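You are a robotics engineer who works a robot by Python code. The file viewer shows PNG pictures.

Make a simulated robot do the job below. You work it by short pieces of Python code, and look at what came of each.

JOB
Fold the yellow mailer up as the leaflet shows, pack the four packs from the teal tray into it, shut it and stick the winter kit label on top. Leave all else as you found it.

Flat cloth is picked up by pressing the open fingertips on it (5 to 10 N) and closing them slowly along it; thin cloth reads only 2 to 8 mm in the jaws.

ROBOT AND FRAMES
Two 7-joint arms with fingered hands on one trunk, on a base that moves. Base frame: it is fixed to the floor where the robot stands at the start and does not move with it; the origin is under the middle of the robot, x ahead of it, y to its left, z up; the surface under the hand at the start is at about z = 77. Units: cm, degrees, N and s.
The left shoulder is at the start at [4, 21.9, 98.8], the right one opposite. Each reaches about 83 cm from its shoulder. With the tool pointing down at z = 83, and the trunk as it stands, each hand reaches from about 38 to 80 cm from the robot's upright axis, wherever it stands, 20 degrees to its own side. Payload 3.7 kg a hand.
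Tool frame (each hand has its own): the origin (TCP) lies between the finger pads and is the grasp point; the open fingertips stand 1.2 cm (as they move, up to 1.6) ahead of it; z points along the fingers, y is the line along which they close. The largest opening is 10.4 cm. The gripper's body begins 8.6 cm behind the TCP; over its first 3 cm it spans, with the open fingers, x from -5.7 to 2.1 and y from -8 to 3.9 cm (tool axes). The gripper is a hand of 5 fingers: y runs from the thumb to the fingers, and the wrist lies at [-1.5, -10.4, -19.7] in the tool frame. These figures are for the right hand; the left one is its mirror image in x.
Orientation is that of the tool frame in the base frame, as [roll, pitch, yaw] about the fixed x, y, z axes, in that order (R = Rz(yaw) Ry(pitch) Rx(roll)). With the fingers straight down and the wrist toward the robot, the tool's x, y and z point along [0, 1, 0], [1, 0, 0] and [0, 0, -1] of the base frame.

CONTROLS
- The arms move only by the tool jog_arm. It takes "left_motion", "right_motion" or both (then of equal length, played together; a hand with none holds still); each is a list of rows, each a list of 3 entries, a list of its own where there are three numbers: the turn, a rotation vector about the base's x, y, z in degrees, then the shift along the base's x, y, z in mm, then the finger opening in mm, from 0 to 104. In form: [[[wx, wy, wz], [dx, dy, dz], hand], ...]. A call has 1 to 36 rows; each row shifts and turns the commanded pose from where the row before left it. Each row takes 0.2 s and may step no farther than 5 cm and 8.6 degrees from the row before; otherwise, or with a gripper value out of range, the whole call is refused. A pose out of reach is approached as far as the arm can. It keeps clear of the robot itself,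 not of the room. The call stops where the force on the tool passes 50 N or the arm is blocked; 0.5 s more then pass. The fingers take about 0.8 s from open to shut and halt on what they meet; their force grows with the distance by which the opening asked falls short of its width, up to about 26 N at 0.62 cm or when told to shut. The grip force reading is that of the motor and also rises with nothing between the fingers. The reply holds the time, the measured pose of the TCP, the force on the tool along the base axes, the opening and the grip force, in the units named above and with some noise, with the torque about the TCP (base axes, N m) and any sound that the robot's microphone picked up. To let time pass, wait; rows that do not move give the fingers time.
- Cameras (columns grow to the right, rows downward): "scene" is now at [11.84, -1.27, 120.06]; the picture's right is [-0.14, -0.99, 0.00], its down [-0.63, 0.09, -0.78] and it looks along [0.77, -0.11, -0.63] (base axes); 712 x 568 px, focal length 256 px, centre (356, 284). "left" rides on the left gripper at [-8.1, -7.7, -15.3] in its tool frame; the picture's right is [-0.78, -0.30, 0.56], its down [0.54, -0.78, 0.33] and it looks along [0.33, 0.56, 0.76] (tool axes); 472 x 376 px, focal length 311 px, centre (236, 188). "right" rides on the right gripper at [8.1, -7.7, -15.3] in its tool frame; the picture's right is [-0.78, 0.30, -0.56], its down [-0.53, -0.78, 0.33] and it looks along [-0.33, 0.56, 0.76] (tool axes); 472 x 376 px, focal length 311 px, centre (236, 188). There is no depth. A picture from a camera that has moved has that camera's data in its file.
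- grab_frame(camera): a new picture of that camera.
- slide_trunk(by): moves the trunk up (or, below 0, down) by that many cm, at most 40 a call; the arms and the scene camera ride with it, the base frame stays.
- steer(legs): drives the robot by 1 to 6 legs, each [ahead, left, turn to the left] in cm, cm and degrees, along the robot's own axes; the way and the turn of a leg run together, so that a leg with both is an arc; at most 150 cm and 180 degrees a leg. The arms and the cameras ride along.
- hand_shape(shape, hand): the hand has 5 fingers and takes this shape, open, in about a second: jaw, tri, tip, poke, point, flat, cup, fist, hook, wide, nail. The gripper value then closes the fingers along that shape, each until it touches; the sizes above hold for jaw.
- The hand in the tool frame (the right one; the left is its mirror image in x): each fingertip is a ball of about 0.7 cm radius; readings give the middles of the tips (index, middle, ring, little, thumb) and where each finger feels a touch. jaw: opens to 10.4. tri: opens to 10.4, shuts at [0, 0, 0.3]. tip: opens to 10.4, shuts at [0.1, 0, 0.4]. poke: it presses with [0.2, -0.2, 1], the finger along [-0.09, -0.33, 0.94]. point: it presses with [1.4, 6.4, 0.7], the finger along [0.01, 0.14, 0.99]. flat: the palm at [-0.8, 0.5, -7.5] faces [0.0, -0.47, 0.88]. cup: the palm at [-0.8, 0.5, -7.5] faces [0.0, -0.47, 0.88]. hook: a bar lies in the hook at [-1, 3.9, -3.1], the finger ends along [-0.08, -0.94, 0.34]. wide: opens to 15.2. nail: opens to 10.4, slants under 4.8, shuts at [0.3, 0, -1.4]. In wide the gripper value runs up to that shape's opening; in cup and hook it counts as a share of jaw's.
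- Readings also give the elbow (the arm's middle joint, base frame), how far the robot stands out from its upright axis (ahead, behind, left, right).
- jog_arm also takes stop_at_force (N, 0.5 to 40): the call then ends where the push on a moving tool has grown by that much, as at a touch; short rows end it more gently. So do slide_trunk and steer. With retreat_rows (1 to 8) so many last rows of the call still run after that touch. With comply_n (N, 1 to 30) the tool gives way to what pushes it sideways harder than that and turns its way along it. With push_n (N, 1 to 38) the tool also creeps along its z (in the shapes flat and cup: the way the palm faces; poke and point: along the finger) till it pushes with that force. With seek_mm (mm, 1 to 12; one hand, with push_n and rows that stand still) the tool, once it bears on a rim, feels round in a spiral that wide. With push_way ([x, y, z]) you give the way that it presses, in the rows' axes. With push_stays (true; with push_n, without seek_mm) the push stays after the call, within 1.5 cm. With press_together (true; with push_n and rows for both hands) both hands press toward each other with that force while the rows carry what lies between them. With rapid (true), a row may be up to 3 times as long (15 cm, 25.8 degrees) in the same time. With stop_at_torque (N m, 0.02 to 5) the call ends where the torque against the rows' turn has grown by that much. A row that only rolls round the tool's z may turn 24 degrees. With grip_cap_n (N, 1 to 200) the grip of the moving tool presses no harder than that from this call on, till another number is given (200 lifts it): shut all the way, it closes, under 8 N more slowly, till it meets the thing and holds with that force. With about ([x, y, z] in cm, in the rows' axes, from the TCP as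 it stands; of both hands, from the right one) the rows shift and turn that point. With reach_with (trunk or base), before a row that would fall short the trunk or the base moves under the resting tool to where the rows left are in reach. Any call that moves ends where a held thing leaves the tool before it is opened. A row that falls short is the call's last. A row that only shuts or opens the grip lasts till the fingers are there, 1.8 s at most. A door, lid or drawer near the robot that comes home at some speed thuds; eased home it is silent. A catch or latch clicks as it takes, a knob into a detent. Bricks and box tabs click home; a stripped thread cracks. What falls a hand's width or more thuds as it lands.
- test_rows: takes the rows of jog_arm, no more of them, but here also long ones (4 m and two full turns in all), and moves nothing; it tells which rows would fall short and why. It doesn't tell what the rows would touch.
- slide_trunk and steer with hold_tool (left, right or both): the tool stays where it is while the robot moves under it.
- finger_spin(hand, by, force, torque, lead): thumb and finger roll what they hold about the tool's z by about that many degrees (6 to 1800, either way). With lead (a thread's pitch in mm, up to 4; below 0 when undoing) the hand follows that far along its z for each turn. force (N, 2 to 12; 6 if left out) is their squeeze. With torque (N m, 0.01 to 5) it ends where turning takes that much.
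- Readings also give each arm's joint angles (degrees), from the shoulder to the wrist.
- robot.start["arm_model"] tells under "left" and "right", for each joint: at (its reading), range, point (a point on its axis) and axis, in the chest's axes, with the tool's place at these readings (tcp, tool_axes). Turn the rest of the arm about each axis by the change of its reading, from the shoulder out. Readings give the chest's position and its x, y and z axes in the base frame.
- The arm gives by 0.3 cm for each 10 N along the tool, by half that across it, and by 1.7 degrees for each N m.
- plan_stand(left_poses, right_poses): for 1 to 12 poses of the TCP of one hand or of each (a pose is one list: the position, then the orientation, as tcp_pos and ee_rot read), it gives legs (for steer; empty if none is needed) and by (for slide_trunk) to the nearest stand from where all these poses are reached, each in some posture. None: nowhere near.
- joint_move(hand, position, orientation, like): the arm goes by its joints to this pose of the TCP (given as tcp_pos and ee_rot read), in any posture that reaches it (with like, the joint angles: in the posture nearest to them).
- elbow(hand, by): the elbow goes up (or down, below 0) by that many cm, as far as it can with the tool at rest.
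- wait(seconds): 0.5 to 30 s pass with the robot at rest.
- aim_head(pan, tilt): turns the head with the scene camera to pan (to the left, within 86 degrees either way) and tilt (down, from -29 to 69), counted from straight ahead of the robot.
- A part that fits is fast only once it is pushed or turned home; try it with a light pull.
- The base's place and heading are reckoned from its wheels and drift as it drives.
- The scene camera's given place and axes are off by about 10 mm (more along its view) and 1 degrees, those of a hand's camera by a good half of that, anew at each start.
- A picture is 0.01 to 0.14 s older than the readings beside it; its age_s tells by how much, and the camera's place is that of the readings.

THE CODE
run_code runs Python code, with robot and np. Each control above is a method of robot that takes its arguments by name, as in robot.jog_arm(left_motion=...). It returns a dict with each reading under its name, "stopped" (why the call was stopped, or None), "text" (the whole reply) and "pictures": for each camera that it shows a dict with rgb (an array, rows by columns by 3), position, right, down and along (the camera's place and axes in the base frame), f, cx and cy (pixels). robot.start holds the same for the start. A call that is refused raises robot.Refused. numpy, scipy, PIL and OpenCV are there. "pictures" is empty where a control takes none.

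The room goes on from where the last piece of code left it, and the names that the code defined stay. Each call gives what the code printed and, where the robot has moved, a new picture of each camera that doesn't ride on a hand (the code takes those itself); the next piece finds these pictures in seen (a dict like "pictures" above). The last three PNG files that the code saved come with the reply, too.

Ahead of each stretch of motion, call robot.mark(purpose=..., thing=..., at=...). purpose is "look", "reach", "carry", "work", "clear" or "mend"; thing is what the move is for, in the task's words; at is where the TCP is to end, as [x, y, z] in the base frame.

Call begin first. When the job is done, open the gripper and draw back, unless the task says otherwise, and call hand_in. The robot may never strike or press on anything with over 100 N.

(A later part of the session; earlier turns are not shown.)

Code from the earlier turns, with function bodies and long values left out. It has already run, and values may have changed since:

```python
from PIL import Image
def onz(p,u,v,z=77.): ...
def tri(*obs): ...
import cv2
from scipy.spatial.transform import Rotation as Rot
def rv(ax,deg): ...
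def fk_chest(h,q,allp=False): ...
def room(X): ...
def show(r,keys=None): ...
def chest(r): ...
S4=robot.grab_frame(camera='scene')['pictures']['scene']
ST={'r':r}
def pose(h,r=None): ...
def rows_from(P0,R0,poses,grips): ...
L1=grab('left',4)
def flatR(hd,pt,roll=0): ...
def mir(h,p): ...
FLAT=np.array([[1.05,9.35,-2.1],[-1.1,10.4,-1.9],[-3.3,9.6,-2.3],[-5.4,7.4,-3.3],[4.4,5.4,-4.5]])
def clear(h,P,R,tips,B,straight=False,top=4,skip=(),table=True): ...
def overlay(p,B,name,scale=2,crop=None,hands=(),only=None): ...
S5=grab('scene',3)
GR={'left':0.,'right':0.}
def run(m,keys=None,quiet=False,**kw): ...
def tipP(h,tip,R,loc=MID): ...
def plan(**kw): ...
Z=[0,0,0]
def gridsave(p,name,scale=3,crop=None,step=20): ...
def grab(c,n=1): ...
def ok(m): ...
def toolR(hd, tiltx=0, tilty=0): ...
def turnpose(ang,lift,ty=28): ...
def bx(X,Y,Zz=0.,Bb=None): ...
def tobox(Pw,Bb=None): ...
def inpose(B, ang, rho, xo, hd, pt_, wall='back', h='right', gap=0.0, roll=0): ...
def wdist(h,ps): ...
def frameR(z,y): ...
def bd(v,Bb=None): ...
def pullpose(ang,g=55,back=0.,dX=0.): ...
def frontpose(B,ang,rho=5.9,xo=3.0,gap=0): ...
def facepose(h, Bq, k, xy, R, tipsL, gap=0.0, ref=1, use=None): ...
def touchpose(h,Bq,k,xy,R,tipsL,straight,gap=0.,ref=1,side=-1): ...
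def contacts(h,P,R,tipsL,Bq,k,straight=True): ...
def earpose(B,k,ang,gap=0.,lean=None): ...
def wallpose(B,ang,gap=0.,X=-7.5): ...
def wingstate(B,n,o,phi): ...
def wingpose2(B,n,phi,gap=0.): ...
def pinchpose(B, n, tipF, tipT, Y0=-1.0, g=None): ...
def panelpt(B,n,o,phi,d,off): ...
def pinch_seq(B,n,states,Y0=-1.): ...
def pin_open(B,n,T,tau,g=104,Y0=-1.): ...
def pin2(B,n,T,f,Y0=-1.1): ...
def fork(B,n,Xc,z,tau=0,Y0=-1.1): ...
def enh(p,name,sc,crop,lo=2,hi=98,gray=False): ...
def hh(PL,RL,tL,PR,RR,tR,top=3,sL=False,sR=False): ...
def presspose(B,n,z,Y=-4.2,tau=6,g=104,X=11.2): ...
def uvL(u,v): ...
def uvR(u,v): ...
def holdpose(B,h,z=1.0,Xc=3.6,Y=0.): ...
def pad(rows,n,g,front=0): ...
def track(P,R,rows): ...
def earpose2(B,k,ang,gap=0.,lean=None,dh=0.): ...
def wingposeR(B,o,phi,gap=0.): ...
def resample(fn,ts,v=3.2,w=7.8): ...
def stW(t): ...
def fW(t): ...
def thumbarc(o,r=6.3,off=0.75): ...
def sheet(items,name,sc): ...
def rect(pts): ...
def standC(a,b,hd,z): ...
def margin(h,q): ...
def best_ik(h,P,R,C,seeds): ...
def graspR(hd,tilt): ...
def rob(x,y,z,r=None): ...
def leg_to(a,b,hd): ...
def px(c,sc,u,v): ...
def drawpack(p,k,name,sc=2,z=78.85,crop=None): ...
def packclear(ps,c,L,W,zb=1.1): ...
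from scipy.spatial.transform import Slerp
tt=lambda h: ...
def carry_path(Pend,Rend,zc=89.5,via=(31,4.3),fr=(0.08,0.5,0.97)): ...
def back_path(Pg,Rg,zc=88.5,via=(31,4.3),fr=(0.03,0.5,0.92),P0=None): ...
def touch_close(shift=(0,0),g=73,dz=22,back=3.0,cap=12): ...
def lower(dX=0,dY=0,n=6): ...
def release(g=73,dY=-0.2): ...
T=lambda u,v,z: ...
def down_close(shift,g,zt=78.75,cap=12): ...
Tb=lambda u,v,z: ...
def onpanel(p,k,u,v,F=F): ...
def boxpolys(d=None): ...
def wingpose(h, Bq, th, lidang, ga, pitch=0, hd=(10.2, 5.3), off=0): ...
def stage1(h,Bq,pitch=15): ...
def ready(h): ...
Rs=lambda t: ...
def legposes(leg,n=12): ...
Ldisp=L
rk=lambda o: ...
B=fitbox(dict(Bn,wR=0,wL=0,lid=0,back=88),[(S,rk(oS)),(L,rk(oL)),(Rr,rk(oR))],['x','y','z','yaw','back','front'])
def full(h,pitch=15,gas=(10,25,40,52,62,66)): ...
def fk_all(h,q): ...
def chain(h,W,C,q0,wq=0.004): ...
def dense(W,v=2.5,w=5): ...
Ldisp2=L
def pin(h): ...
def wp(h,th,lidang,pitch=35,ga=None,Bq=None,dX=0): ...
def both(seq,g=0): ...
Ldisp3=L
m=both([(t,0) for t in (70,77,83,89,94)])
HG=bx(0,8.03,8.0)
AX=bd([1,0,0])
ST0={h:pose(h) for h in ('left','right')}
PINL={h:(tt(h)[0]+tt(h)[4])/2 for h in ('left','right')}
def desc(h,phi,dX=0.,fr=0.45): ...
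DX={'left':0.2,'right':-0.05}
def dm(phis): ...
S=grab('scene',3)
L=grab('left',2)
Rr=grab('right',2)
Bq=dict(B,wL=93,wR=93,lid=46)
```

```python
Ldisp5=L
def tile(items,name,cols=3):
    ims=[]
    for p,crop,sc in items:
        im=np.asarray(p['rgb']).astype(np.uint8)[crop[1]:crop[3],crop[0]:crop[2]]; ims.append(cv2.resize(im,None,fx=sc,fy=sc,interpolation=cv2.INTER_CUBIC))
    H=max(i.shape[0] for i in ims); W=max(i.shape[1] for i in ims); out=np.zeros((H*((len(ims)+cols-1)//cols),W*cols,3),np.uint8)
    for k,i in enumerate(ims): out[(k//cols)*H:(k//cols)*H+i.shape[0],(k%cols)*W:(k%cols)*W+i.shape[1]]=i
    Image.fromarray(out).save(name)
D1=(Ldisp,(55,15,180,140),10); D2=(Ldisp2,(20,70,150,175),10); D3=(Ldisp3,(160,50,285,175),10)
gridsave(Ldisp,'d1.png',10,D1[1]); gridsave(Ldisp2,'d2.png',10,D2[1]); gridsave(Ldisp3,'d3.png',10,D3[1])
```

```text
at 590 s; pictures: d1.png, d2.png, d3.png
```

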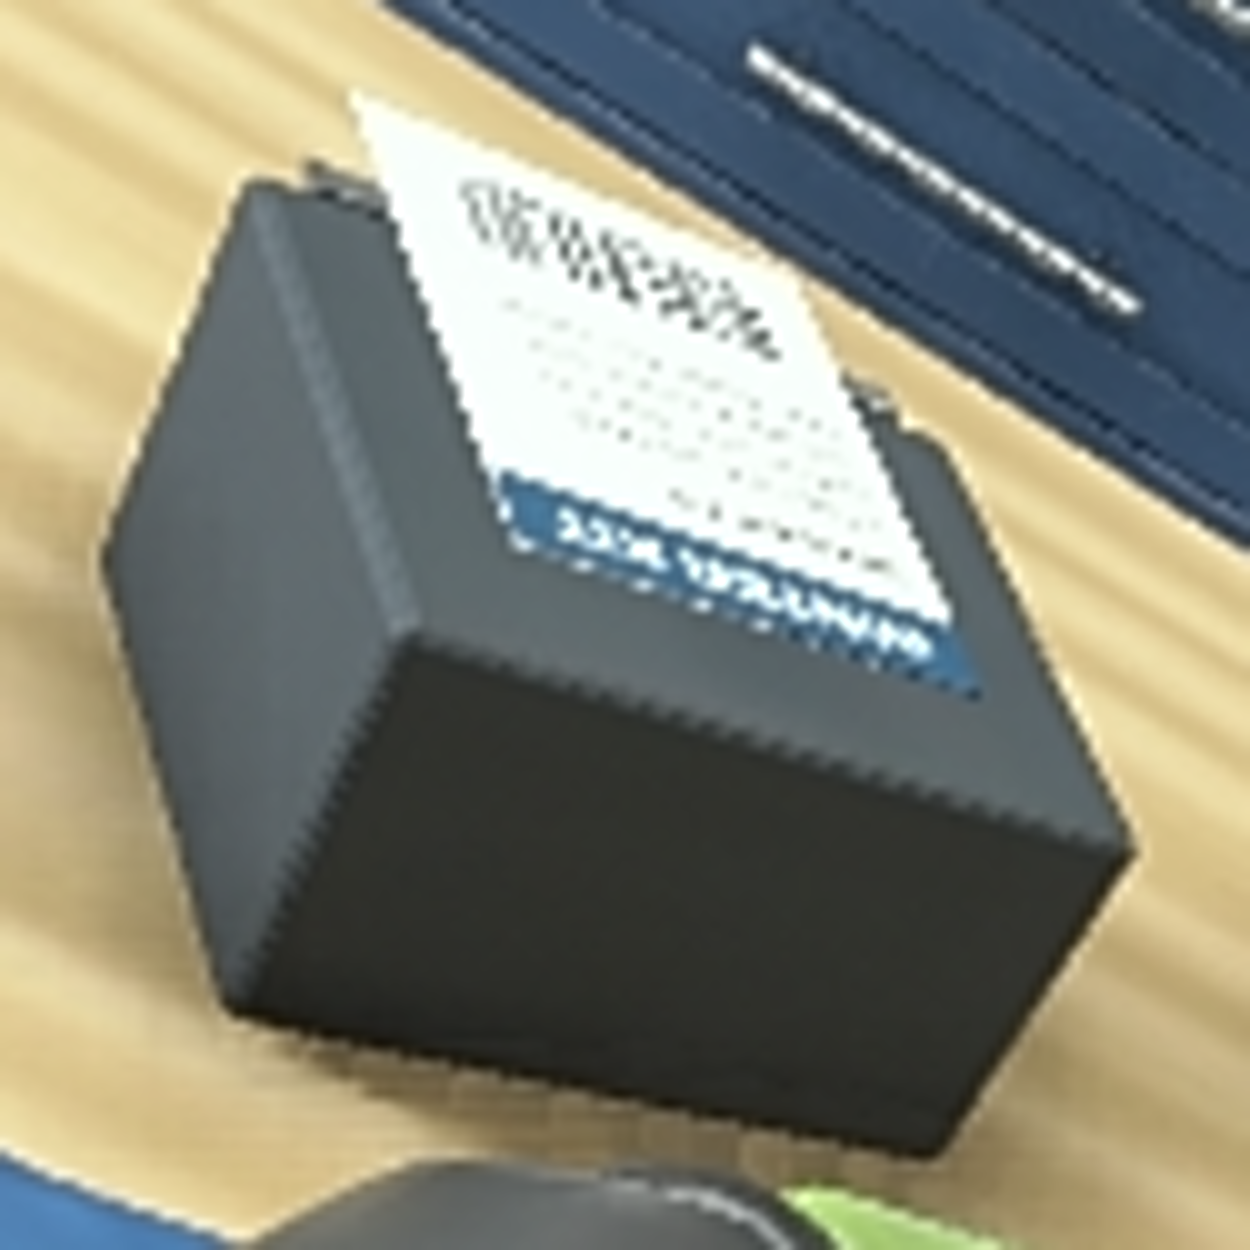

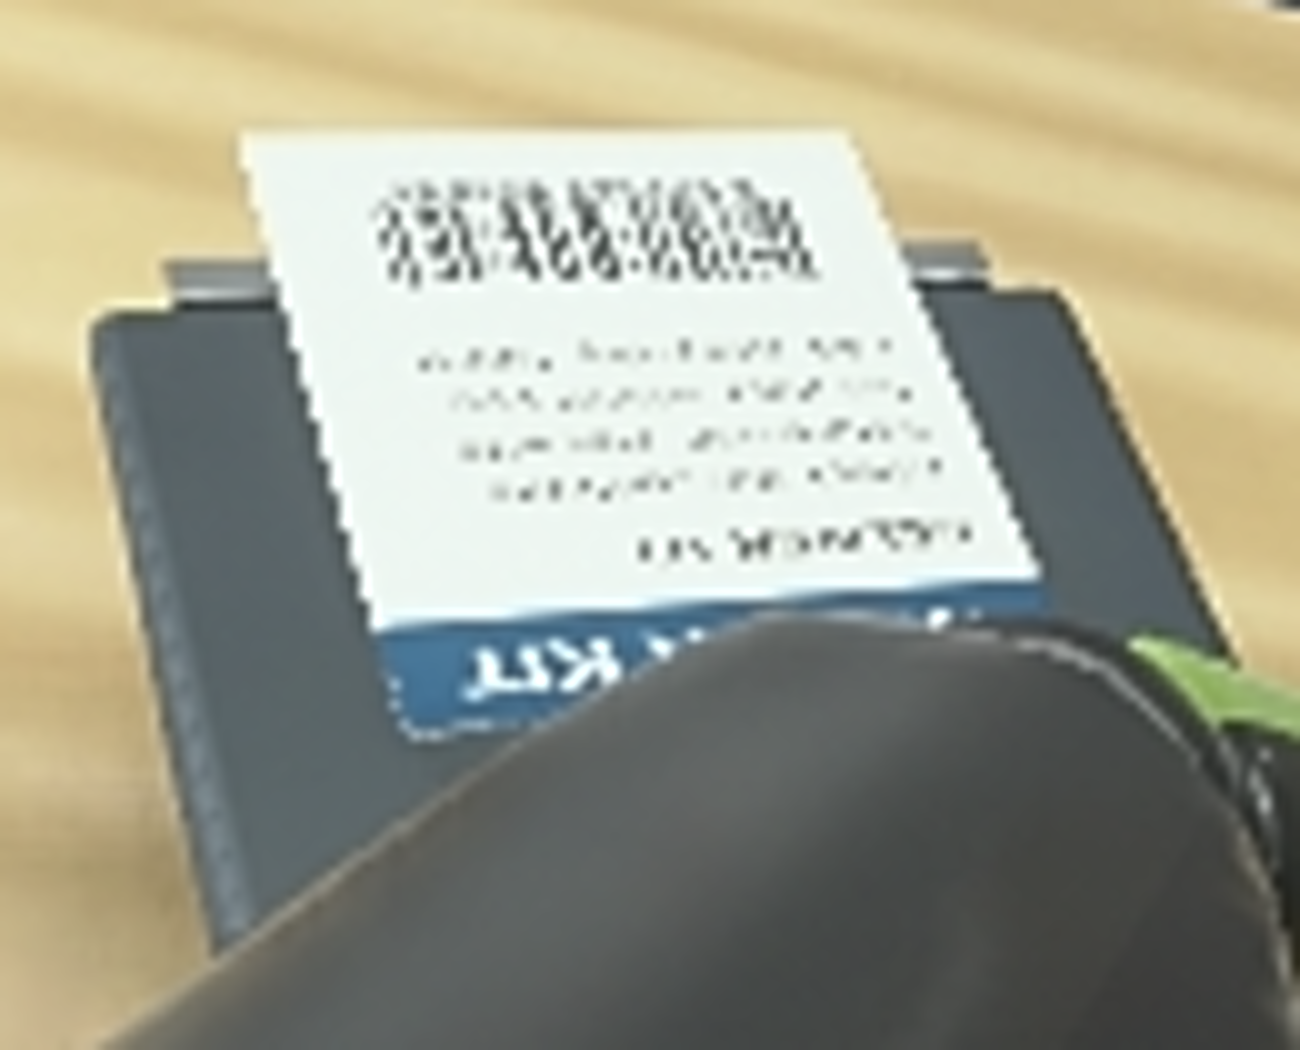

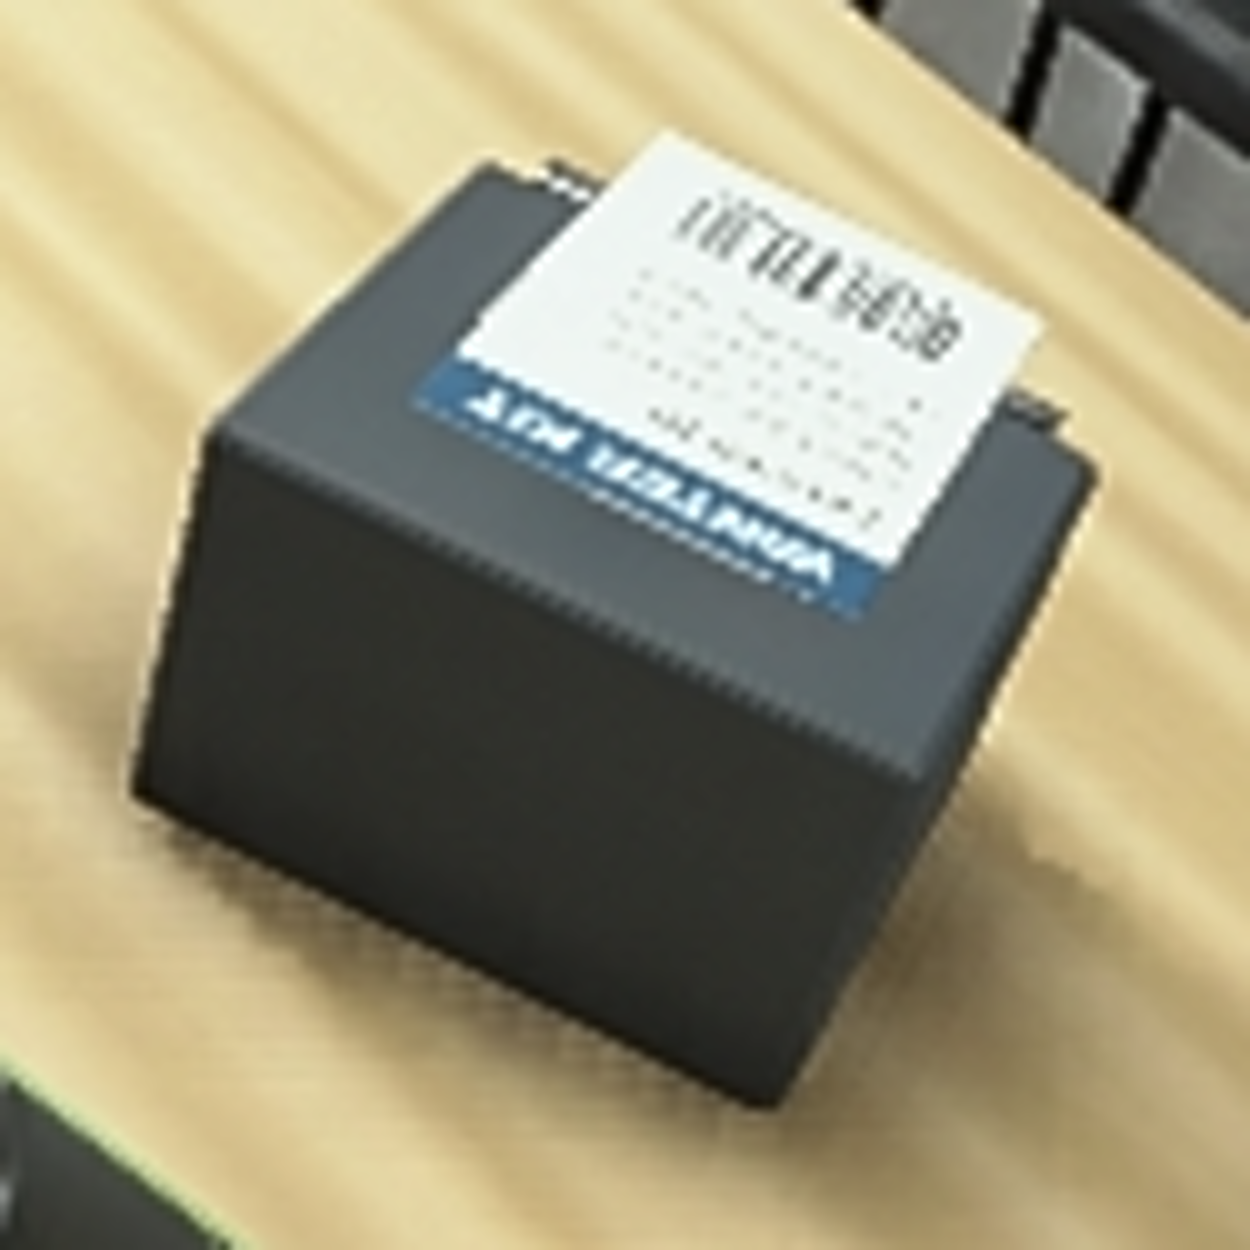

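```python
obsD={'lab farL':[(D1,(350,92)),(D2,(240,131)),(D3,(667,127))],
'lab farR':[(D1,(795,272)),(D2,(845,131)),(D3,(1047,322))],
'band L':[(D1,(492,470)),(D2,(375,632)),(D3,(457,355))],
'band R':[(D1,(950,622)),(D2,(1040,577)),(D3,(893,567))],
'lab nearL':[(D1,(515,547)),(D2,(408,742)),(D3,(405,400))],
'lab nearR':[(D1,(985,700)),(D3,(860,620))],
'bar farL':[(D1,(305,160)),(D2,(162,262)),(D3,(552,158))],
'bar farR':[(D1,(880,385)),(D2,(980,242)),(D3,(1070,413))],
'blk farL':[(D1,(248,180)),(D2,(92,315)),(D3,(485,162))],
'blk farR':[(D1,(940,438)),(D2,(1060,290)),(D3,(1100,462))],
'blk nearL':[(D1,(408,635)),(D3,(208,428))],
'blk nearR':[(D1,(1138,848)),(D3,(922,778))],
'blk botL':[(D1,(228,1015)),(D3,(133,795))],
'blk botR':[(D1,(938,1158)),(D3,(772,1110))]}
DP={}
for k,o in obsD.items():
    X,e=tri(*[(d[0],*px(d[1],d[2],*uv)) for d,uv in o]); DP[k]=X; print(k,tobox(X).round(2),e)
print('S4' in globals(),'S5' in globals())
```

```text
lab farL [-38.87  39.94   7.01] [0.09, 0.16, 0.23]
lab farR [-31.6   42.3    7.09] [0.04, 0.2, 0.16]
band L [-35.76  30.61   7.01] [0.07, 0.2, 0.2]
band R [-28.55  33.17   7.04] [0.01, 0.18, 0.18]
lab nearL [-35.23  28.81   7.03] [0.04, 0.15, 0.19]
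lab nearR [-27.9   31.55   7.04] [0.12, 0.12]
bar farL [-39.18  37.04   6.91] [0.08, 0.18, 0.21]
bar farR [-29.75  40.57   6.82] [0.04, 0.18, 0.19]
blk farL [-39.78  36.02   6.68] [0.11, 0.15, 0.21]
blk farR [-28.61  39.82   6.81] [0.05, 0.22, 0.21]
blk nearL [-36.28  25.79   6.79] [0.09, 0.09]
blk nearR [-25.15  29.61   6.89] [0.07, 0.07]
blk botL [-36.27  25.99  -0.47] [0.11, 0.11]
blk botR [-25.09  29.66  -0.3 ] [0.1, 0.1]
True True
at 590 s; pictures: none, as the robot has not moved
```

```python
pics={k:v for k,v in globals().items() if isinstance(v,dict) and 'rgb' in v and 'position' in v}
for k,v in pics.items(): print(k,np.asarray(v['rgb']).shape,np.round(v['position']),np.round(v['along'],1))
gridsave(S4,'d1.png',2); gridsave(S5,'d2.png',2)
```

```text
S0 (568, 712, 3) [ 17. -14. 133.] [ 0.7 -0.  -0.7]
L0 (376, 472, 3) [40.  4. 92.] [ 0.3 -0.6 -0.7]
S1 (568, 712, 3) [ 28. -47. 124.] [ 0.4  0.5 -0.7]
S2 (568, 712, 3) [  6.  -9. 121.] [ 0.3 -0.7 -0.6]
S3 (568, 712, 3) [  37. -114.  120.] [ 0.7  0.3 -0.7]
S4 (568, 712, 3) [111. -98. 121.] [ 0.2  0.8 -0.6]
L1 (376, 472, 3) [125. -26. 109.] [-0.9  0.2 -0.3]
Rr (376, 472, 3) [ 44. -18.  98.] [ 0.9 -0.1 -0.4]
S5 (568, 712, 3) [111. -98. 121.] [ 0.2  0.8 -0.6]
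S6 (568, 712, 3) [ 19.  -1. 119.] [ 0.7 -0.1 -0.7]
S7 (568, 712, 3) [ 14.  -2. 132.] [ 0.7 -0.1 -0.7]
L2 (376, 472, 3) [49. 13. 92.] [ 0.4 -0.7 -0.6]
R2 (376, 472, 3) [ 93. -59.  95.] [ 0.4  0.6 -0.7]
L3 (376, 472, 3) [49. 14. 86.] [ 0.4 -0.7 -0.6]
S8 (568, 712, 3) [ 14.  -2. 132.] [ 0.7 -0.1 -0.7]
S8c (568, 712, 3) [ 14.  -2. 131.] [ 0.7 -0.  -0.7]
L4 (376, 472, 3) [49. 13. 86.] [ 0.4 -0.7 -0.6]
S9 (568, 712, 3) [ 14.  -2. 132.] [ 0.7 -0.  -0.7]
S10 (568, 712, 3) [ 17. -14. 133.] [ 0.7 -0.  -0.7]
L5 (376, 472, 3) [ 34.  24. 105.] [ 0.5 -0.5 -0.7]
R5 (376, 472, 3) [ 46. -26.  92.] [ 0.2  0.6 -0.7]
S (568, 712, 3) [ 20. -15. 140.] [ 0.7  0.1 -0.7]
L (376, 472, 3) [41. -3. 99.] [ 0.8  0.5 -0.4]
R0c (376, 472, 3) [ 48. -29.  98.] [ 0.2  0.7 -0.7]
Sn (568, 712, 3) [ 17. -14. 133.] [ 0.7 -0.  -0.7]
Sbefore (568, 712, 3) [ 17. -14. 133.] [ 0.7 -0.  -0.7]
Rbefore (376, 472, 3) [ 38. -55. 115.] [ 0.7 -0.  -0.8]
Rst (376, 472, 3) [51. -2. 94.] [ 0.6 -0.2 -0.7]
Ldisp (376, 472, 3) [ 36.  30. 108.] [ 0.7 -0.4 -0.5]
Sdisp (568, 712, 3) [ 21. -15. 126.] [ 0.8  0.2 -0.6]
Ldisp2 (376, 472, 3) [ 53.  21. 113.] [ 0.7 -0.2 -0.7]
Rdisp2 (376, 472, 3) [ 66. -35. 112.] [ 0.5  0.5 -0.7]
Sdisp2 (568, 712, 3) [ 20. -15. 140.] [ 0.7  0.1 -0.7]
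Ldisp3 (376, 472, 3) [ 51.   3. 111.] [ 0.6  0.3 -0.7]
Sdisp3 (568, 712, 3) [ 20. -15. 140.] [ 0.7  0.1 -0.7]
Ldisp4 (376, 472, 3) [ 45.  -2. 106.] [ 0.7  0.5 -0.6]
Ldisp5 (376, 472, 3) [41. -3. 99.] [ 0.8  0.5 -0.4]
at 590 s; pictures: d1.png, d2.png
```

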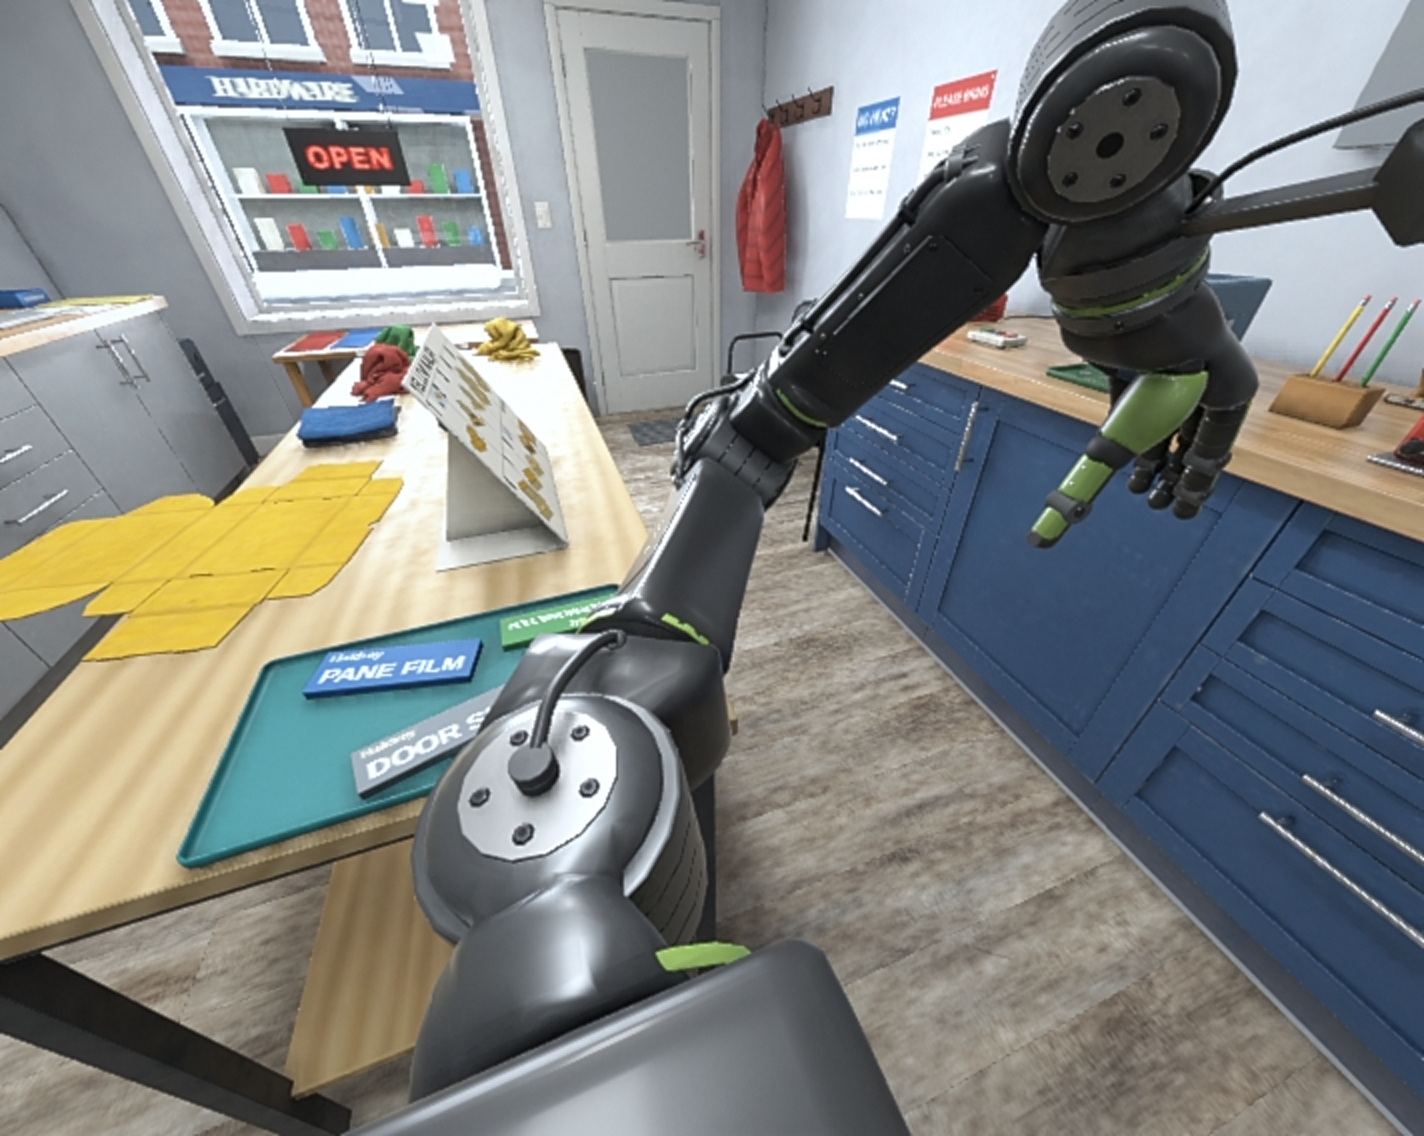

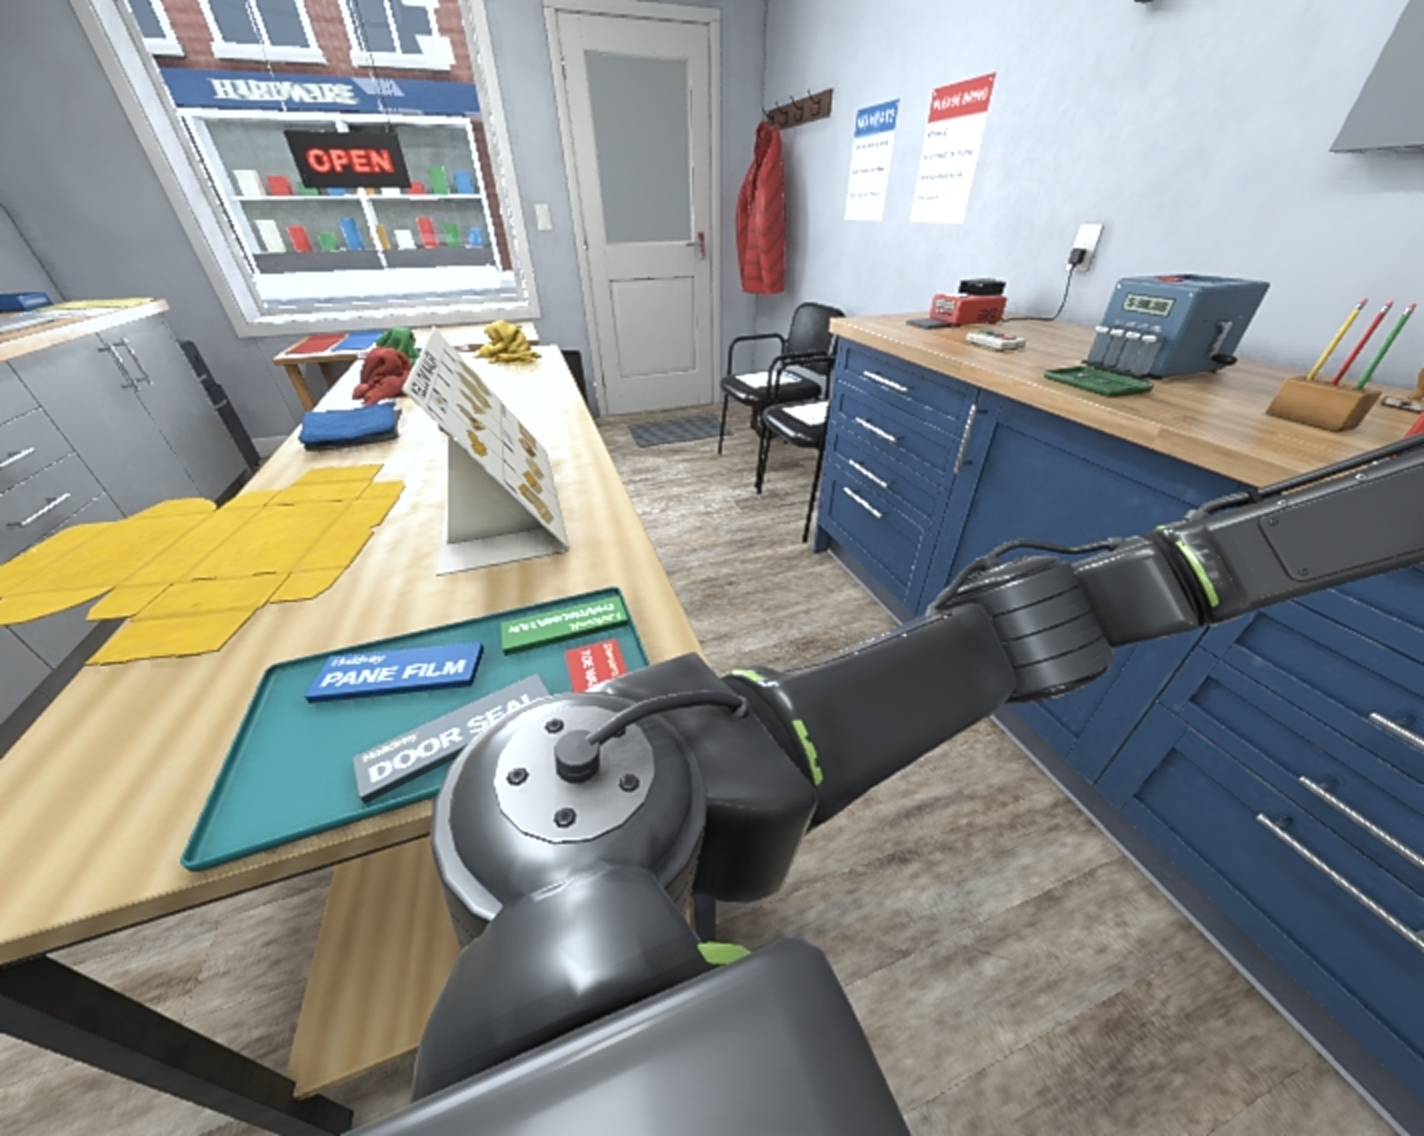

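```python
gridsave(L1,'d1.png',3)
```

```text
at 590 s; pictures: d1.png
```

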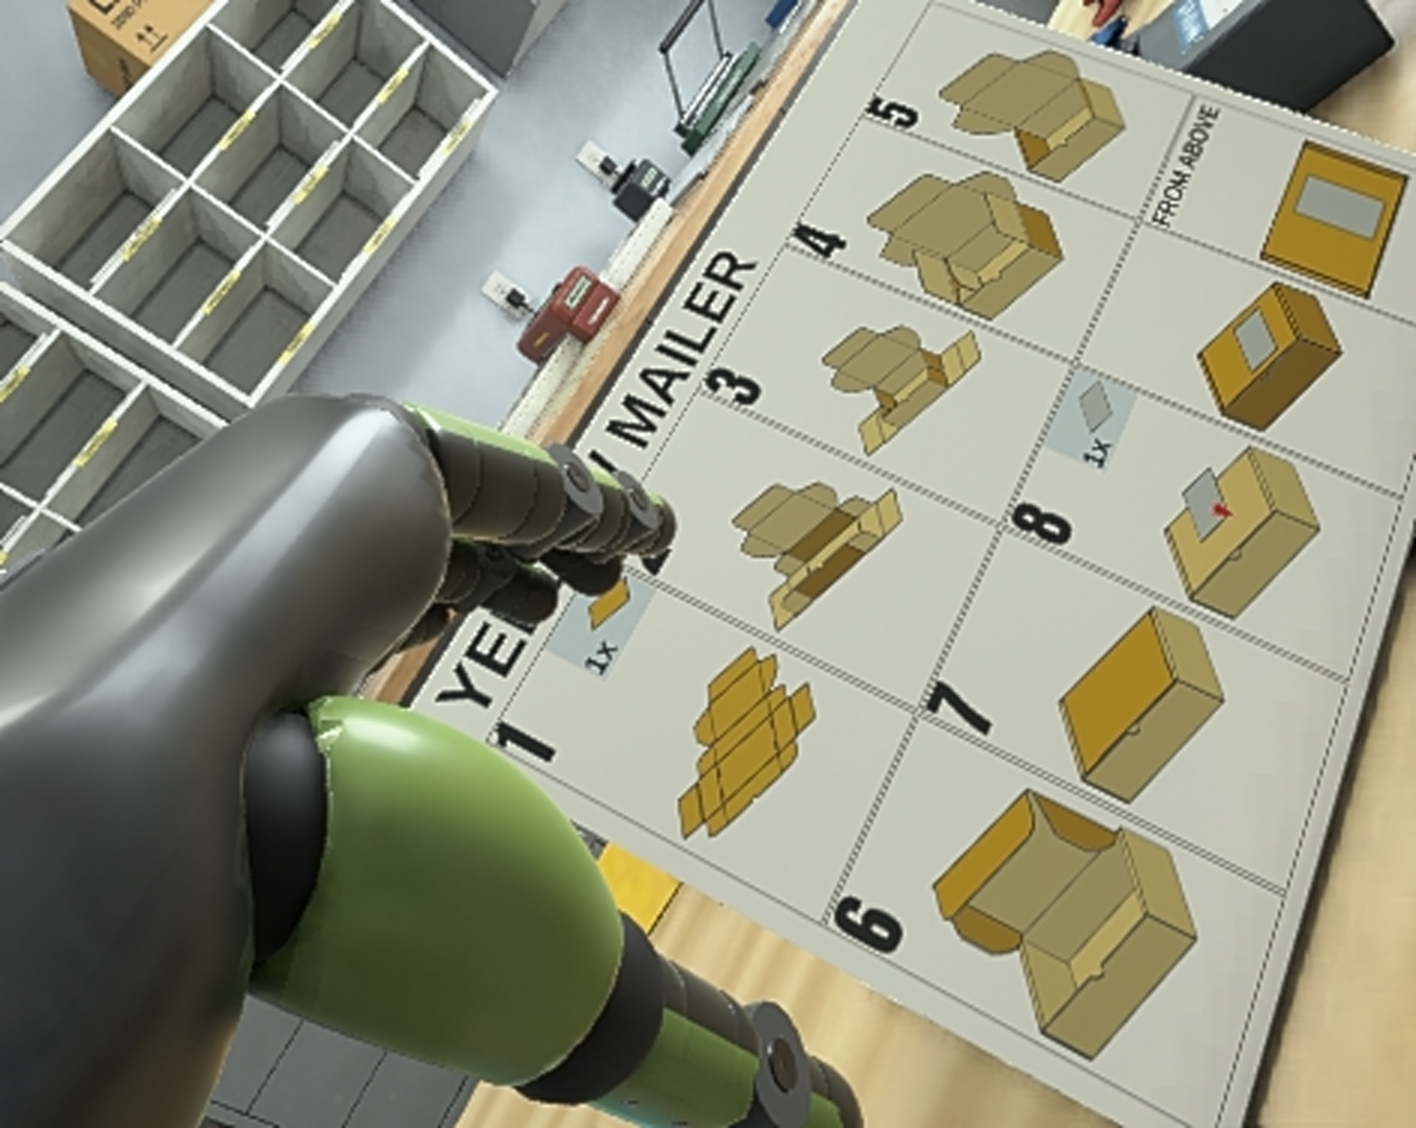

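```python
Hm=cv2.getPerspectiveTransform(np.float32([(1305,140),(1408,175),(1368,297),(1260,257)]),np.float32([(11.95,7.8),(11.95,-7.8),(-11.95,-7.8),(-11.95,7.8)]))
print(cv2.perspectiveTransform(np.float32([[(1307,173),(1386,202),(1374,240),(1295,211)]]),Hm).round(1))
e1,e2=[tobox(onz(S,u,v,77.15)) for u,v in ((100,347),(600,393))]; print('table edge',e1,e2)
ue=(e2-e1)/np.linalg.norm(e2-e1); ne=np.array([-ue[1],ue[0],0]); print(ne,-(e1@ne))
LU=np.array([-0.315,0.949,0]); LV=np.array([0.949,0.315,0]); LTIP=np.array([-35.24,41.12,7.05])
def labelR(zdir,tilt=0): 
    z=np.array(zdir,float); y=np.array([0,0,-1.]); R=frameR(bd(z),y); return R@rv([1,0,0],-tilt)
def paddle(tipb,p,hd=0): 
    R=flatR(B['yaw']+90+hd,p); return tipP('right',bx(*tipb),R)
KEY={'left':{'stop':(bx(-3,8.9,6.3),toolR(B['yaw'])),
 'pick':(bx(*(LTIP-1.2*LU-2.4*LV)),labelR(rv([0,0,1],-10)@LV)),
 'place':(bx(2-2.4,4.6,9.8),labelR(rv([0,0,1],-10)@[1,0,0]))},
 'right':{'p0':paddle((-2,-5.5,25),20),'p1':paddle((-2,-7.8,10.5),30),'press':paddle((0,0,9.2),-20)}}
seeds=[[40,50,-50,70,80,-40,40],[90,50,-100,50,130,-70,-90],[60,40,-60,60,0,-70,100],[40,40,-40,60,-60,60,0],[40,40,-40,80,100,60,-100],[60,60,-100,50,-100,-60,100]]
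def standB(X,dist,hd,z):
    # dist: from the table edge to the robot axis
    Y=(-dist+e1@ne-ne[0]*X)/ne[1]; return (bx(X,Y,0)*[1,1,0]+[0,0,z],rv([0,0,1],B['yaw']+90-hd)),Y
for X,hd,z in ((-50,45,108),(-45,45,108),(-45,55,108),(-50,55,114),(-42,35,108)):
    C,Y=standB(X,29.5,hd,z); print(X,round(Y,1),hd,z)
    for h in KEY:
        for k,(P,R) in KEY[h].items():
            e,ea,q=best_ik(h,P,R,C,seeds); print('   ',h,k,round(e,1),round(margin(h,q).min()),q.round(),tobox(C[0]+C[1]@fk_chest(h,q,True)[2][3]).round())
```

```text
[[[ 5.9  5.8]
  [ 5.6 -6.1]
  [-1.9 -6.2]
  [-1.8  5.5]]]
table edge [-69.75  -5.16  -0.14] [ 58.59 -19.01  -0.14]
[0.11 0.99 0.  ] 12.615124584734895
-50 -37.0 45 108
    left stop 0.0 31 [ 82.   8. -82.  47.  85. -53.  -8.] [-42.   5.  27.]
    left pick 0.0 52 [ 47.  58. -40.  56. 112. -55. 117.] [-71.  10.  20.]
    left place 0.0 19 [ 44.   1. -25.  75.  44. -68. 153.] [-46.  -2.   9.]
    right p0 0.0 28 [ 59.  69. -72. 116. -12.  -1.  88.] [ -3. -62.  24.]
    right p1 0.0 50 [ 29.  55. -62.  94.  39.  28.  15.] [ -7. -60.  14.]
    right press 0.0 44 [ 58.  49. -58. 100.  71. -54.  -1.] [ -2. -52.  20.]
-45 -37.5 45 108
    left stop 0.0 41 [ 73.  18. -67.  65.  70. -61.  -3.] [-42.   7.  23.]
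    left pick 0.0 46 [ 43.  63. -38.  56. 118. -58. 111.] [-69.   9.  20.]
    left place 0.0 48 [  55.   26.  -57.   87. -116.   50.   -8.] [-49.   7.  15.]
    right p0 0.0 20 [ 59.  67. -74. 124. -11. -11.  85.] [  2. -62.  24.]
    right p1 0.0 42 [ 20.  52. -55. 102.  43.  21.   5.] [ -4. -62.  12.]
    right press 0.0 36 [ 57.  47. -60. 108.  63. -56.  10.] [  3. -52.  19.]
-45 -37.5 55 108
    left stop 0.0 52 [ 69.  34. -64.  79.  67. -63.   5.] [-43.  11.  22.]
    left pick 0.0 22 [ 25.  40.  43.  63.  60. -93. 111.] [-57.   7.  10.]
    left place 0.0 16 [  88.   45. -107.   98.   66.  -20. -156.] [-47.  13.  30.]
    right p0 0.0 28 [ 47.  47. -55. 116.  57. -17.   7.] [ -2. -62.  16.]
    right p1 0.0 49 [ 36.  43. -70.  95.  37.  21.  13.] [ -5. -62.  11.]
    right press 0.0 45 [ 63.  33. -66.  99.  66. -56.   4.] [  0. -52.  19.]
-50 -37.0 55 114
    left stop 0.0 46 [ 68.  23. -67.  62.  67. -54.  -1.] [-43.   8.  26.]
    left pick 0.0 56 [ 18.  64. -17.  58. -62.  51. -72.] [-70.  10.  24.]
    left place 0.0 17 [  84.   33. -112.   82.   66.  -12. -155.] [-46.  12.  33.]
    right p0 0.0 41 [ 55.  51. -73. 103. -16.   5.  83.] [ -6. -61.  25.]
    right p1 0.0 52 [ 21.  29. -41.  74. -21.  35.  56.] [-16. -58.  11.]
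    right press 0.0 56 [ 58.  33. -66.  86.  71. -49. -11.] [ -6. -52.  23.]
-42 -37.8 35 108
    left stop 0.0 33 [ 83.  10. -87.  59.  88. -51.  -8.] [-42.   5.  27.]
    left pick 0.0 34 [ 51.  34.   3.  41.  69. -81. 106.] [-60.   6.  16.]
    left place 0.0 41 [  58.   18.  -62.   83. -111.   50.  -14.] [-49.   4.  15.]
    right p0 0.0 8 [ 77.  81. -99. 136. 143.  24. -67.] [  7. -60.  29.]
    right p1 0.0 21 [  53.   66. -109.  112.  -93.  -51.  151.] [  8. -54.  21.]
    right press 0.0 23 [ 49.  60. -55. 121.  57. -56.  23.] [  8. -51.  20.]
at 590 s; pictures: none, as the robot has not moved
```

```python
C3,Y3=standB(-45,31.5,48,112); H3=B['yaw']+90-48; X0,Y0,H0=ST['r']['robot x, y, heading']; print(Y3)
def tostart(P,R,dz=9):   # pose at the new stand -> same pose relative to the robot now
    Rz=rv([0,0,1],H0-H3); return np.array([X0,Y0,0])+Rz@(P-C3[0]*[1,1,0])+[0,0,dz],Rz@R
RL_=tostart(bx(-24,2,20),toolR(B['yaw']+20)); RR_=tostart(*paddle((-2,-11,30),15))
print(tobox(RL_[0]),tobox(RR_[0]))
W={}
for h,s,E in (('left',-1,RL_),('right',1,RR_)):
    P,R=pose(h); sl=Slerp([0,1],Rot.from_matrix([R,E[1]])); Rs=lambda t:sl(t).as_matrix()
    W[h]=[(P+bd([0,-3,0.6]),R),(P+bd([s*1.0,-7.5,2]),R),(P+bd([s*7,-12,9]),Rs(0.25)),(bx(s*20,-14,27) if s<0 else bx(21,-15,30),Rs(0.65)),E]
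m,ps=plan(left=W['left'],right=W['right'],gl=[32,32,50,80,104,104],gr=[32,32,50,80,104,104],v=4.0)
def tipshape(h,g):
    t=np.array([[0,0.7+g/20,0.3],[-0.94,-0.4,-4.9],[-2.46,-0.67,-5.6],[-3.6,-0.8,-6.3],[0,-0.75-g/20,0.25]]); return mir(h,t)
for h in W:
    print(h,wdist(h,ps[h]))
    for phi in (36,46): print([clear(h,P,R,tipshape(h,g[2]),dict(B,wL=90,wR=90,lid=phi),top=1)[0][0] for (P,R),g in zip(ps[h],m[h+'_motion'])])
print(min(hh(*a,tipshape('left',104),*b,FLAT,top=1)[0] for a,b in zip(ps['left'],ps['right'])))
print(robot.test_rows(**m)['text'][:500])
a,b=room(C3[0]); leg=leg_to(a,b,H3-7); print(leg)
for p,H in legposes(leg,8):
    Rz=rv([0,0,1],H-H0); f=lambda P:p+Rz@(P-[X0,Y0,0]); Bq=dict(B,wL=90,wR=90,lid=36)
    print(tobox(p)[:2].round(1),round(-(tobox(p)-e1)@ne,1),clear('right',f(RR_[0]),Rz@RR_[1],FLAT,Bq,True,top=1)[0],clear('left',f(RL_[0]),Rz@RL_[1],tipshape('left',104),Bq,top=1)[0])
```

```text
-39.514771738164505
[-15.83  -7.79  29.  ] [12.52 -5.46 30.51]
left [37. 34. 30. 26. 22. 20. 18. 17. 17. 17. 18. 20. 22. 24. 27. 31.]
[1.7, 5.0, 7.4, 10.2, 12.7, 12.5, 12.3, 12.1, 11.9, 11.6, 11.1, 10.2, 8.8, 7.2, 5.6, 4.2]
[1.1, 4.7, 7.5, 9.2, 10.1, 10.4, 10.5, 10.8, 11.0, 11.1, 10.9, 10.4, 9.5, 8.5, 7.6, 7.1]
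right [38. 35. 32. 29. 27. 25. 23. 22. 21. 21. 21. 22. 24. 25. 28. 30.]
[2.1, 4.8, 7.1, 9.8, 12.4, 13.1, 13.1, 13.5, 14.0, 14.6, 14.7, 13.9, 12.3, 10.2, 8.4, 6.3]
[1.2, 4.5, 7.1, 9.6, 10.4, 11.0, 11.5, 12.4, 13.6, 14.5, 14.9, 14.5, 13.3, 11.4, 8.5, 5.7]
(7.5, 'cam', 'cam')
left hand would fall short: row 5, 6, 7, 8, 9, 10, 11, 12, 13, 14 (row 5: joint 4 at its end (1 is at the shoulder); short by 0.8 cm and 2.0 degrees; another posture of the arm reaches the last pose; with reach_with the robot looks for a place from which the rows are in reach)
right hand would fall short: row 8, 9, 10 (row 8: joint 4 at its end (1 is at the shoulder); short by 2.1 cm and 6.0 degrees; another posture of the arm reaches the last pose; with reach_with the robot looks for a place fr
[-8.172762784955191, 47.706346536342615, -47.41]
[ -5.5 -52. ] 39.7 (11.0, 'flap', 'idx') (5.0, 'flap', 'idxtip')
[-11.5 -52. ] 40.3 (11.3, 'flap', 'mid') (5.8, 'flap', 'idxtip')
[-17.6 -51.4] 40.4 (11.4, 'flap', 'littip') (6.6, 'flap', 'idxtip')
[-23.5 -50.2] 39.8 (11.6, 'flap', 'littip') (7.4, 'flap', 'idxtip')
[-29.2 -48.4] 38.6 (12.2, 'flap', 'littip') (8.2, 'flap', 'idxtip')
[-34.8 -46. ] 36.8 (12.9, 'flap', 'ringtip') (9.1, 'flap', 'idxtip')
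[-40.1 -43. ] 34.4 (13.3, 'flap', 'idxtip') (9.9, 'flap', 'idxtip')
[-45.  -39.5] 31.5 (13.6, 'flap', 'idxtip') (10.7, 'flap', 'idxtip')
at 590 s; pictures: scene
```

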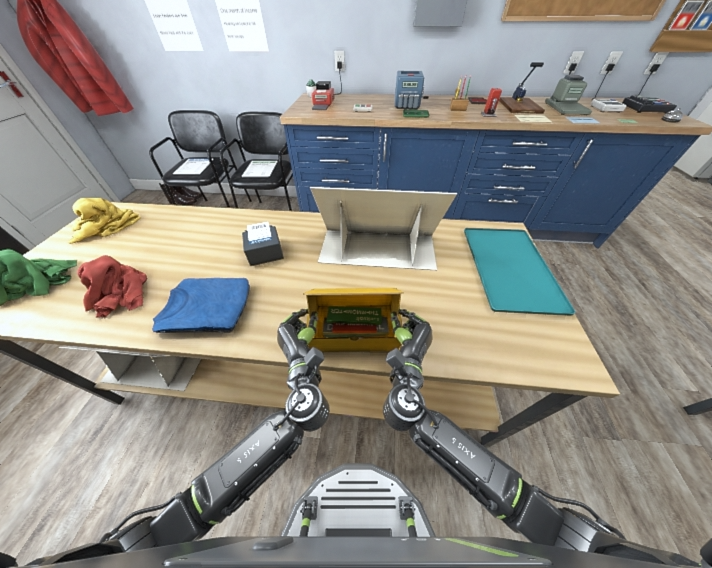

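```python
RL_=tostart(bx(-26,6,19),toolR(B['yaw']+20)); RR_=tostart(*paddle((0,-11,29),12))
print(tobox(RL_[0]),tobox(RR_[0]))
for h,s,E in (('left',-1,RL_),('right',1,RR_)):
    P,R=pose(h); sl=Slerp([0,1],Rot.from_matrix([R,E[1]])); Rs=lambda t:sl(t).as_matrix()
    W[h]=[(P+bd([0,-2.5,0.5]),R),(P+bd([s*1.5,-5.5,1.5]),R),(P+bd([s*7.5,-6,3.5]),Rs(0.2)),(bx(s*23,-4,18),Rs(0.55)),(bx(s*21.5,-4,25),Rs(0.9)),E]
m,ps=plan(left=W['left'],right=W['right'],gl=[32,32,50,80,104,104],gr=[32,32,50,80,104,104],v=3.8)
for h in W:
    print(h,wdist(h,ps[h]))
    for phi in (36,46): print([clear(h,P,R,tipshape(h,g[2]),dict(B,wL=90,wR=90,lid=phi),top=1)[0][0] for (P,R),g in zip(ps[h],m[h+'_motion'])])
print(min(hh(*a,tipshape('left',104),*b,FLAT,top=1)[0] for a,b in zip(ps['left'],ps['right'])))
print(robot.test_rows(**m)['text'][:500])
for p,H in legposes(leg,4):
    Rz=rv([0,0,1],H-H0); f=lambda P:p+Rz@(P-[X0,Y0,0]); Bq=dict(B,wL=90,wR=90,lid=36)
    print(clear('right',f(RR_[0]),Rz@RR_[1],FLAT,Bq,True,top=1)[0],clear('left',f(RL_[0]),Rz@RL_[1],tipshape('left',104),Bq,top=1)[0])
```

```text
[-20.13  -6.56  28.  ] [14.19 -4.29 29.85]
left [37. 34. 31. 30. 28. 28. 29. 29. 30. 30. 31. 31. 32. 32. 33. 32.]
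[1.8, 4.2, 5.2, 6.4, 7.6, 8.5, 9.2, 9.9, 10.6, 11.3, 10.9, 10.6, 10.3, 9.8, 9.1, 7.4]
[1.3, 4.0, 5.2, 6.4, 7.6, 8.5, 9.3, 10.0, 10.7, 11.1, 11.0, 10.9, 11.0, 11.1, 10.9, 9.5]
right [37. 35. 34. 33. 33. 33. 34. 35. 36. 36. 35. 35. 35. 35. 33. 32.]
[2.3, 4.1, 5.0, 6.5, 7.5, 8.5, 9.3, 10.0, 10.7, 11.3, 10.9, 10.2, 9.5, 8.9, 7.6, 7.2]
[1.6, 4.1, 5.0, 6.5, 7.5, 8.5, 9.3, 10.0, 10.7, 11.3, 11.7, 11.6, 11.4, 11.1, 9.9, 7.0]
(8.0, 'cam', 'cam')
right hand would fall short: row 13 (row 13: joint 7 at its end (1 is at the shoulder); short by 0.8 cm and 4.0 degrees; another posture of the arm reaches the last pose; with reach_with the robot looks for a place from which the rows are in reach)
left fingertips at the last pose, as now bent (base frame): [[50.2, 11.1, 104.5], [49.2, 12.2, 110.8], [49.4, 13.9, 111.6], [49.4, 15.2, 112.1], [48.6, 11.6, 104.7]]
right fingertips at the last pose, as now bent (base frame): [[58.5, -20.5, 106.7], [
(10.4, 'flap', 'idx') (9.3, 'flap', 'idxtip')
(10.9, 'flap', 'littip') (11.1, 'flap', 'idxtip')
(11.8, 'flap', 'ringtip') (12.6, 'lid', 'idxtip')
(12.8, 'flap', 'midtip') (13.8, 'lid', 'idxtip')
at 590 s; pictures: scene
```

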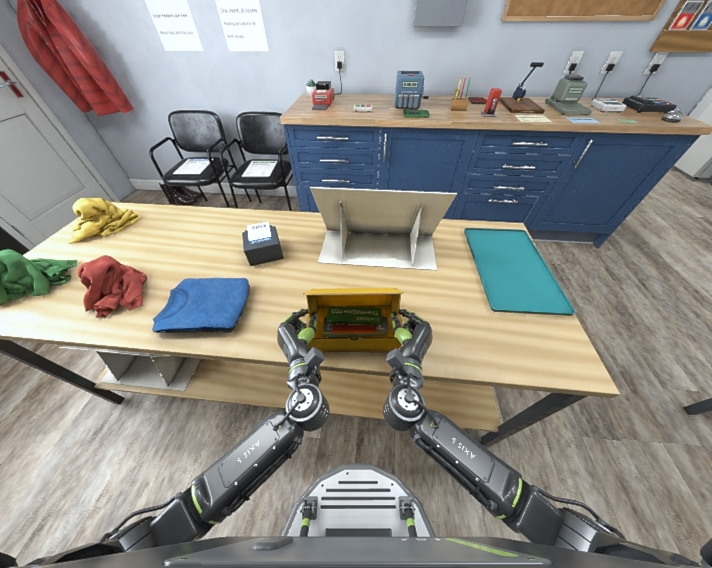

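```python
RR_=tostart(*paddle((0,-11,28),-18))
h,s,E='right',1,RR_
P,R=pose(h); sl=Slerp([0,1],Rot.from_matrix([R,E[1]])); Rs=lambda t:sl(t).as_matrix()
W[h]=[(P+bd([0,-2.5,0.5]),R),(P+bd([s*1.5,-5.5,1.5]),R),(P+bd([s*7.5,-6,3.5]),Rs(0.2)),(bx(s*23,-4,18),Rs(0.55)),(bx(s*21.5,-4,26),Rs(0.9)),E]
m,ps=plan(left=W['left'],right=W['right'],gl=[32,32,50,80,104,104],gr=[32,32,50,80,104,104],v=3.8)
print(tobox(E[0]),wdist(h,ps[h]),[clear(h,P,R,tipshape(h,g[2]),dict(B,wL=90,wR=90,lid=36),top=1)[0][0] for (P,R),g in zip(ps[h],m[h+'_motion'])])
Q,E_=chain('right',ps['right'],chest(ST['r']),ST['r']['right_joint angles']); print(Q[::3].round(),Q[-1].round())
print(min(hh(*a,tipshape('left',104),*b,FLAT,top=1)[0] for a,b in zip(ps['left'],ps['right'])))
good=ok(m)
if good:
    robot.mark(purpose='clear',thing='lid wings',at=RR_[0].round(1).tolist())
    rows=[[Z,Z,12],[Z,Z,24],[Z,Z,32]]
    r=robot.jog_arm(left_motion=rows,right_motion=rows); ST['r']=r; GR['left']=GR['right']=32; show(r)
    S=grab('scene',3); L=grab('left',2); Rr=grab('right',2); Bq=dict(B,wL=90,wR=90,lid=46)
    overlay(S,Bq,'s.png',7,(270,225,440,395),only=('lid','flap','base')); gridsave(L,'l.png',2); gridsave(Rr,'r.png',2)
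```

```text
[16.53 -6.44 33.31] [37. 35. 33. 31. 31. 30. 31. 32. 33. 34. 34. 34. 34. 34. 35. 35. 35. 34.] [2.3, 4.1, 4.9, 6.1, 7.3, 8.2, 9.2, 9.9, 10.7, 11.3, 10.7, 10.1, 9.5, 9.0, 8.3, 7.8, 7.2, 8.0]
[[ -3.  20. -49. 112. -70. -67. 155.]
 [ -6.  44. -46. 126. -60. -58. 149.]
 [  2.  64. -44. 127. -46. -42. 142.]
 [ 25.  74. -55. 121. -22. -21. 121.]
 [ 77.  78. -97. 120.  44. -14.  54.]
 [ 94.  72. -96. 117.  90. -35.   6.]] [104.  65. -92. 120.  93. -49.  10.]
(7.8, 'cam', 'cam')
time: 593.7 | left_tcp_pos: [54.44, 2.5, 88.42] | left_ee_rot: [150.5, 71.5, 138.5] | left_ft_force: [-0.1, -0.2, 0.6] | left_mean force: [-0.31, 0.59, 0.6] | left_moment: [-0.02, -0.03, -0.02] | left_gripper_width: 3.31 | left_finger_force: 0.0 | left_joint angles: [0.6, 18.0, -45.2, 107.0, -66.7, -63.4, 154.5] | right_tcp_pos: [58.64, -18.19, 88.48] | right_ee_rot: [150.0, -71.4, 65.4] | right_ft_force: [0.1, 0.5, 0.5] | right_mean force: [0.14, -0.51, 0.08] | right_moment: [0.02, -0.02, -0.02] | right_gripper_width: 3.21 | right_finger_force: 0.2 | right_joint angles: [2.3, 18.6, -47.3, 106.6, -65.8, -64.2, 154.6] | left joints allow a turn about the tool's z of: [340.0, -110.0] | right joints allow a turn about the tool's z of: [110.0, -340.0] | robot x, y, heading: [9.31, -17.72, 11.2] | chest position: [9.34, -17.49, 121.23] | stops so far: 1, the hardest at 53 N
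at 594 s; pictures: scene, s.png, l.png, r.png
```

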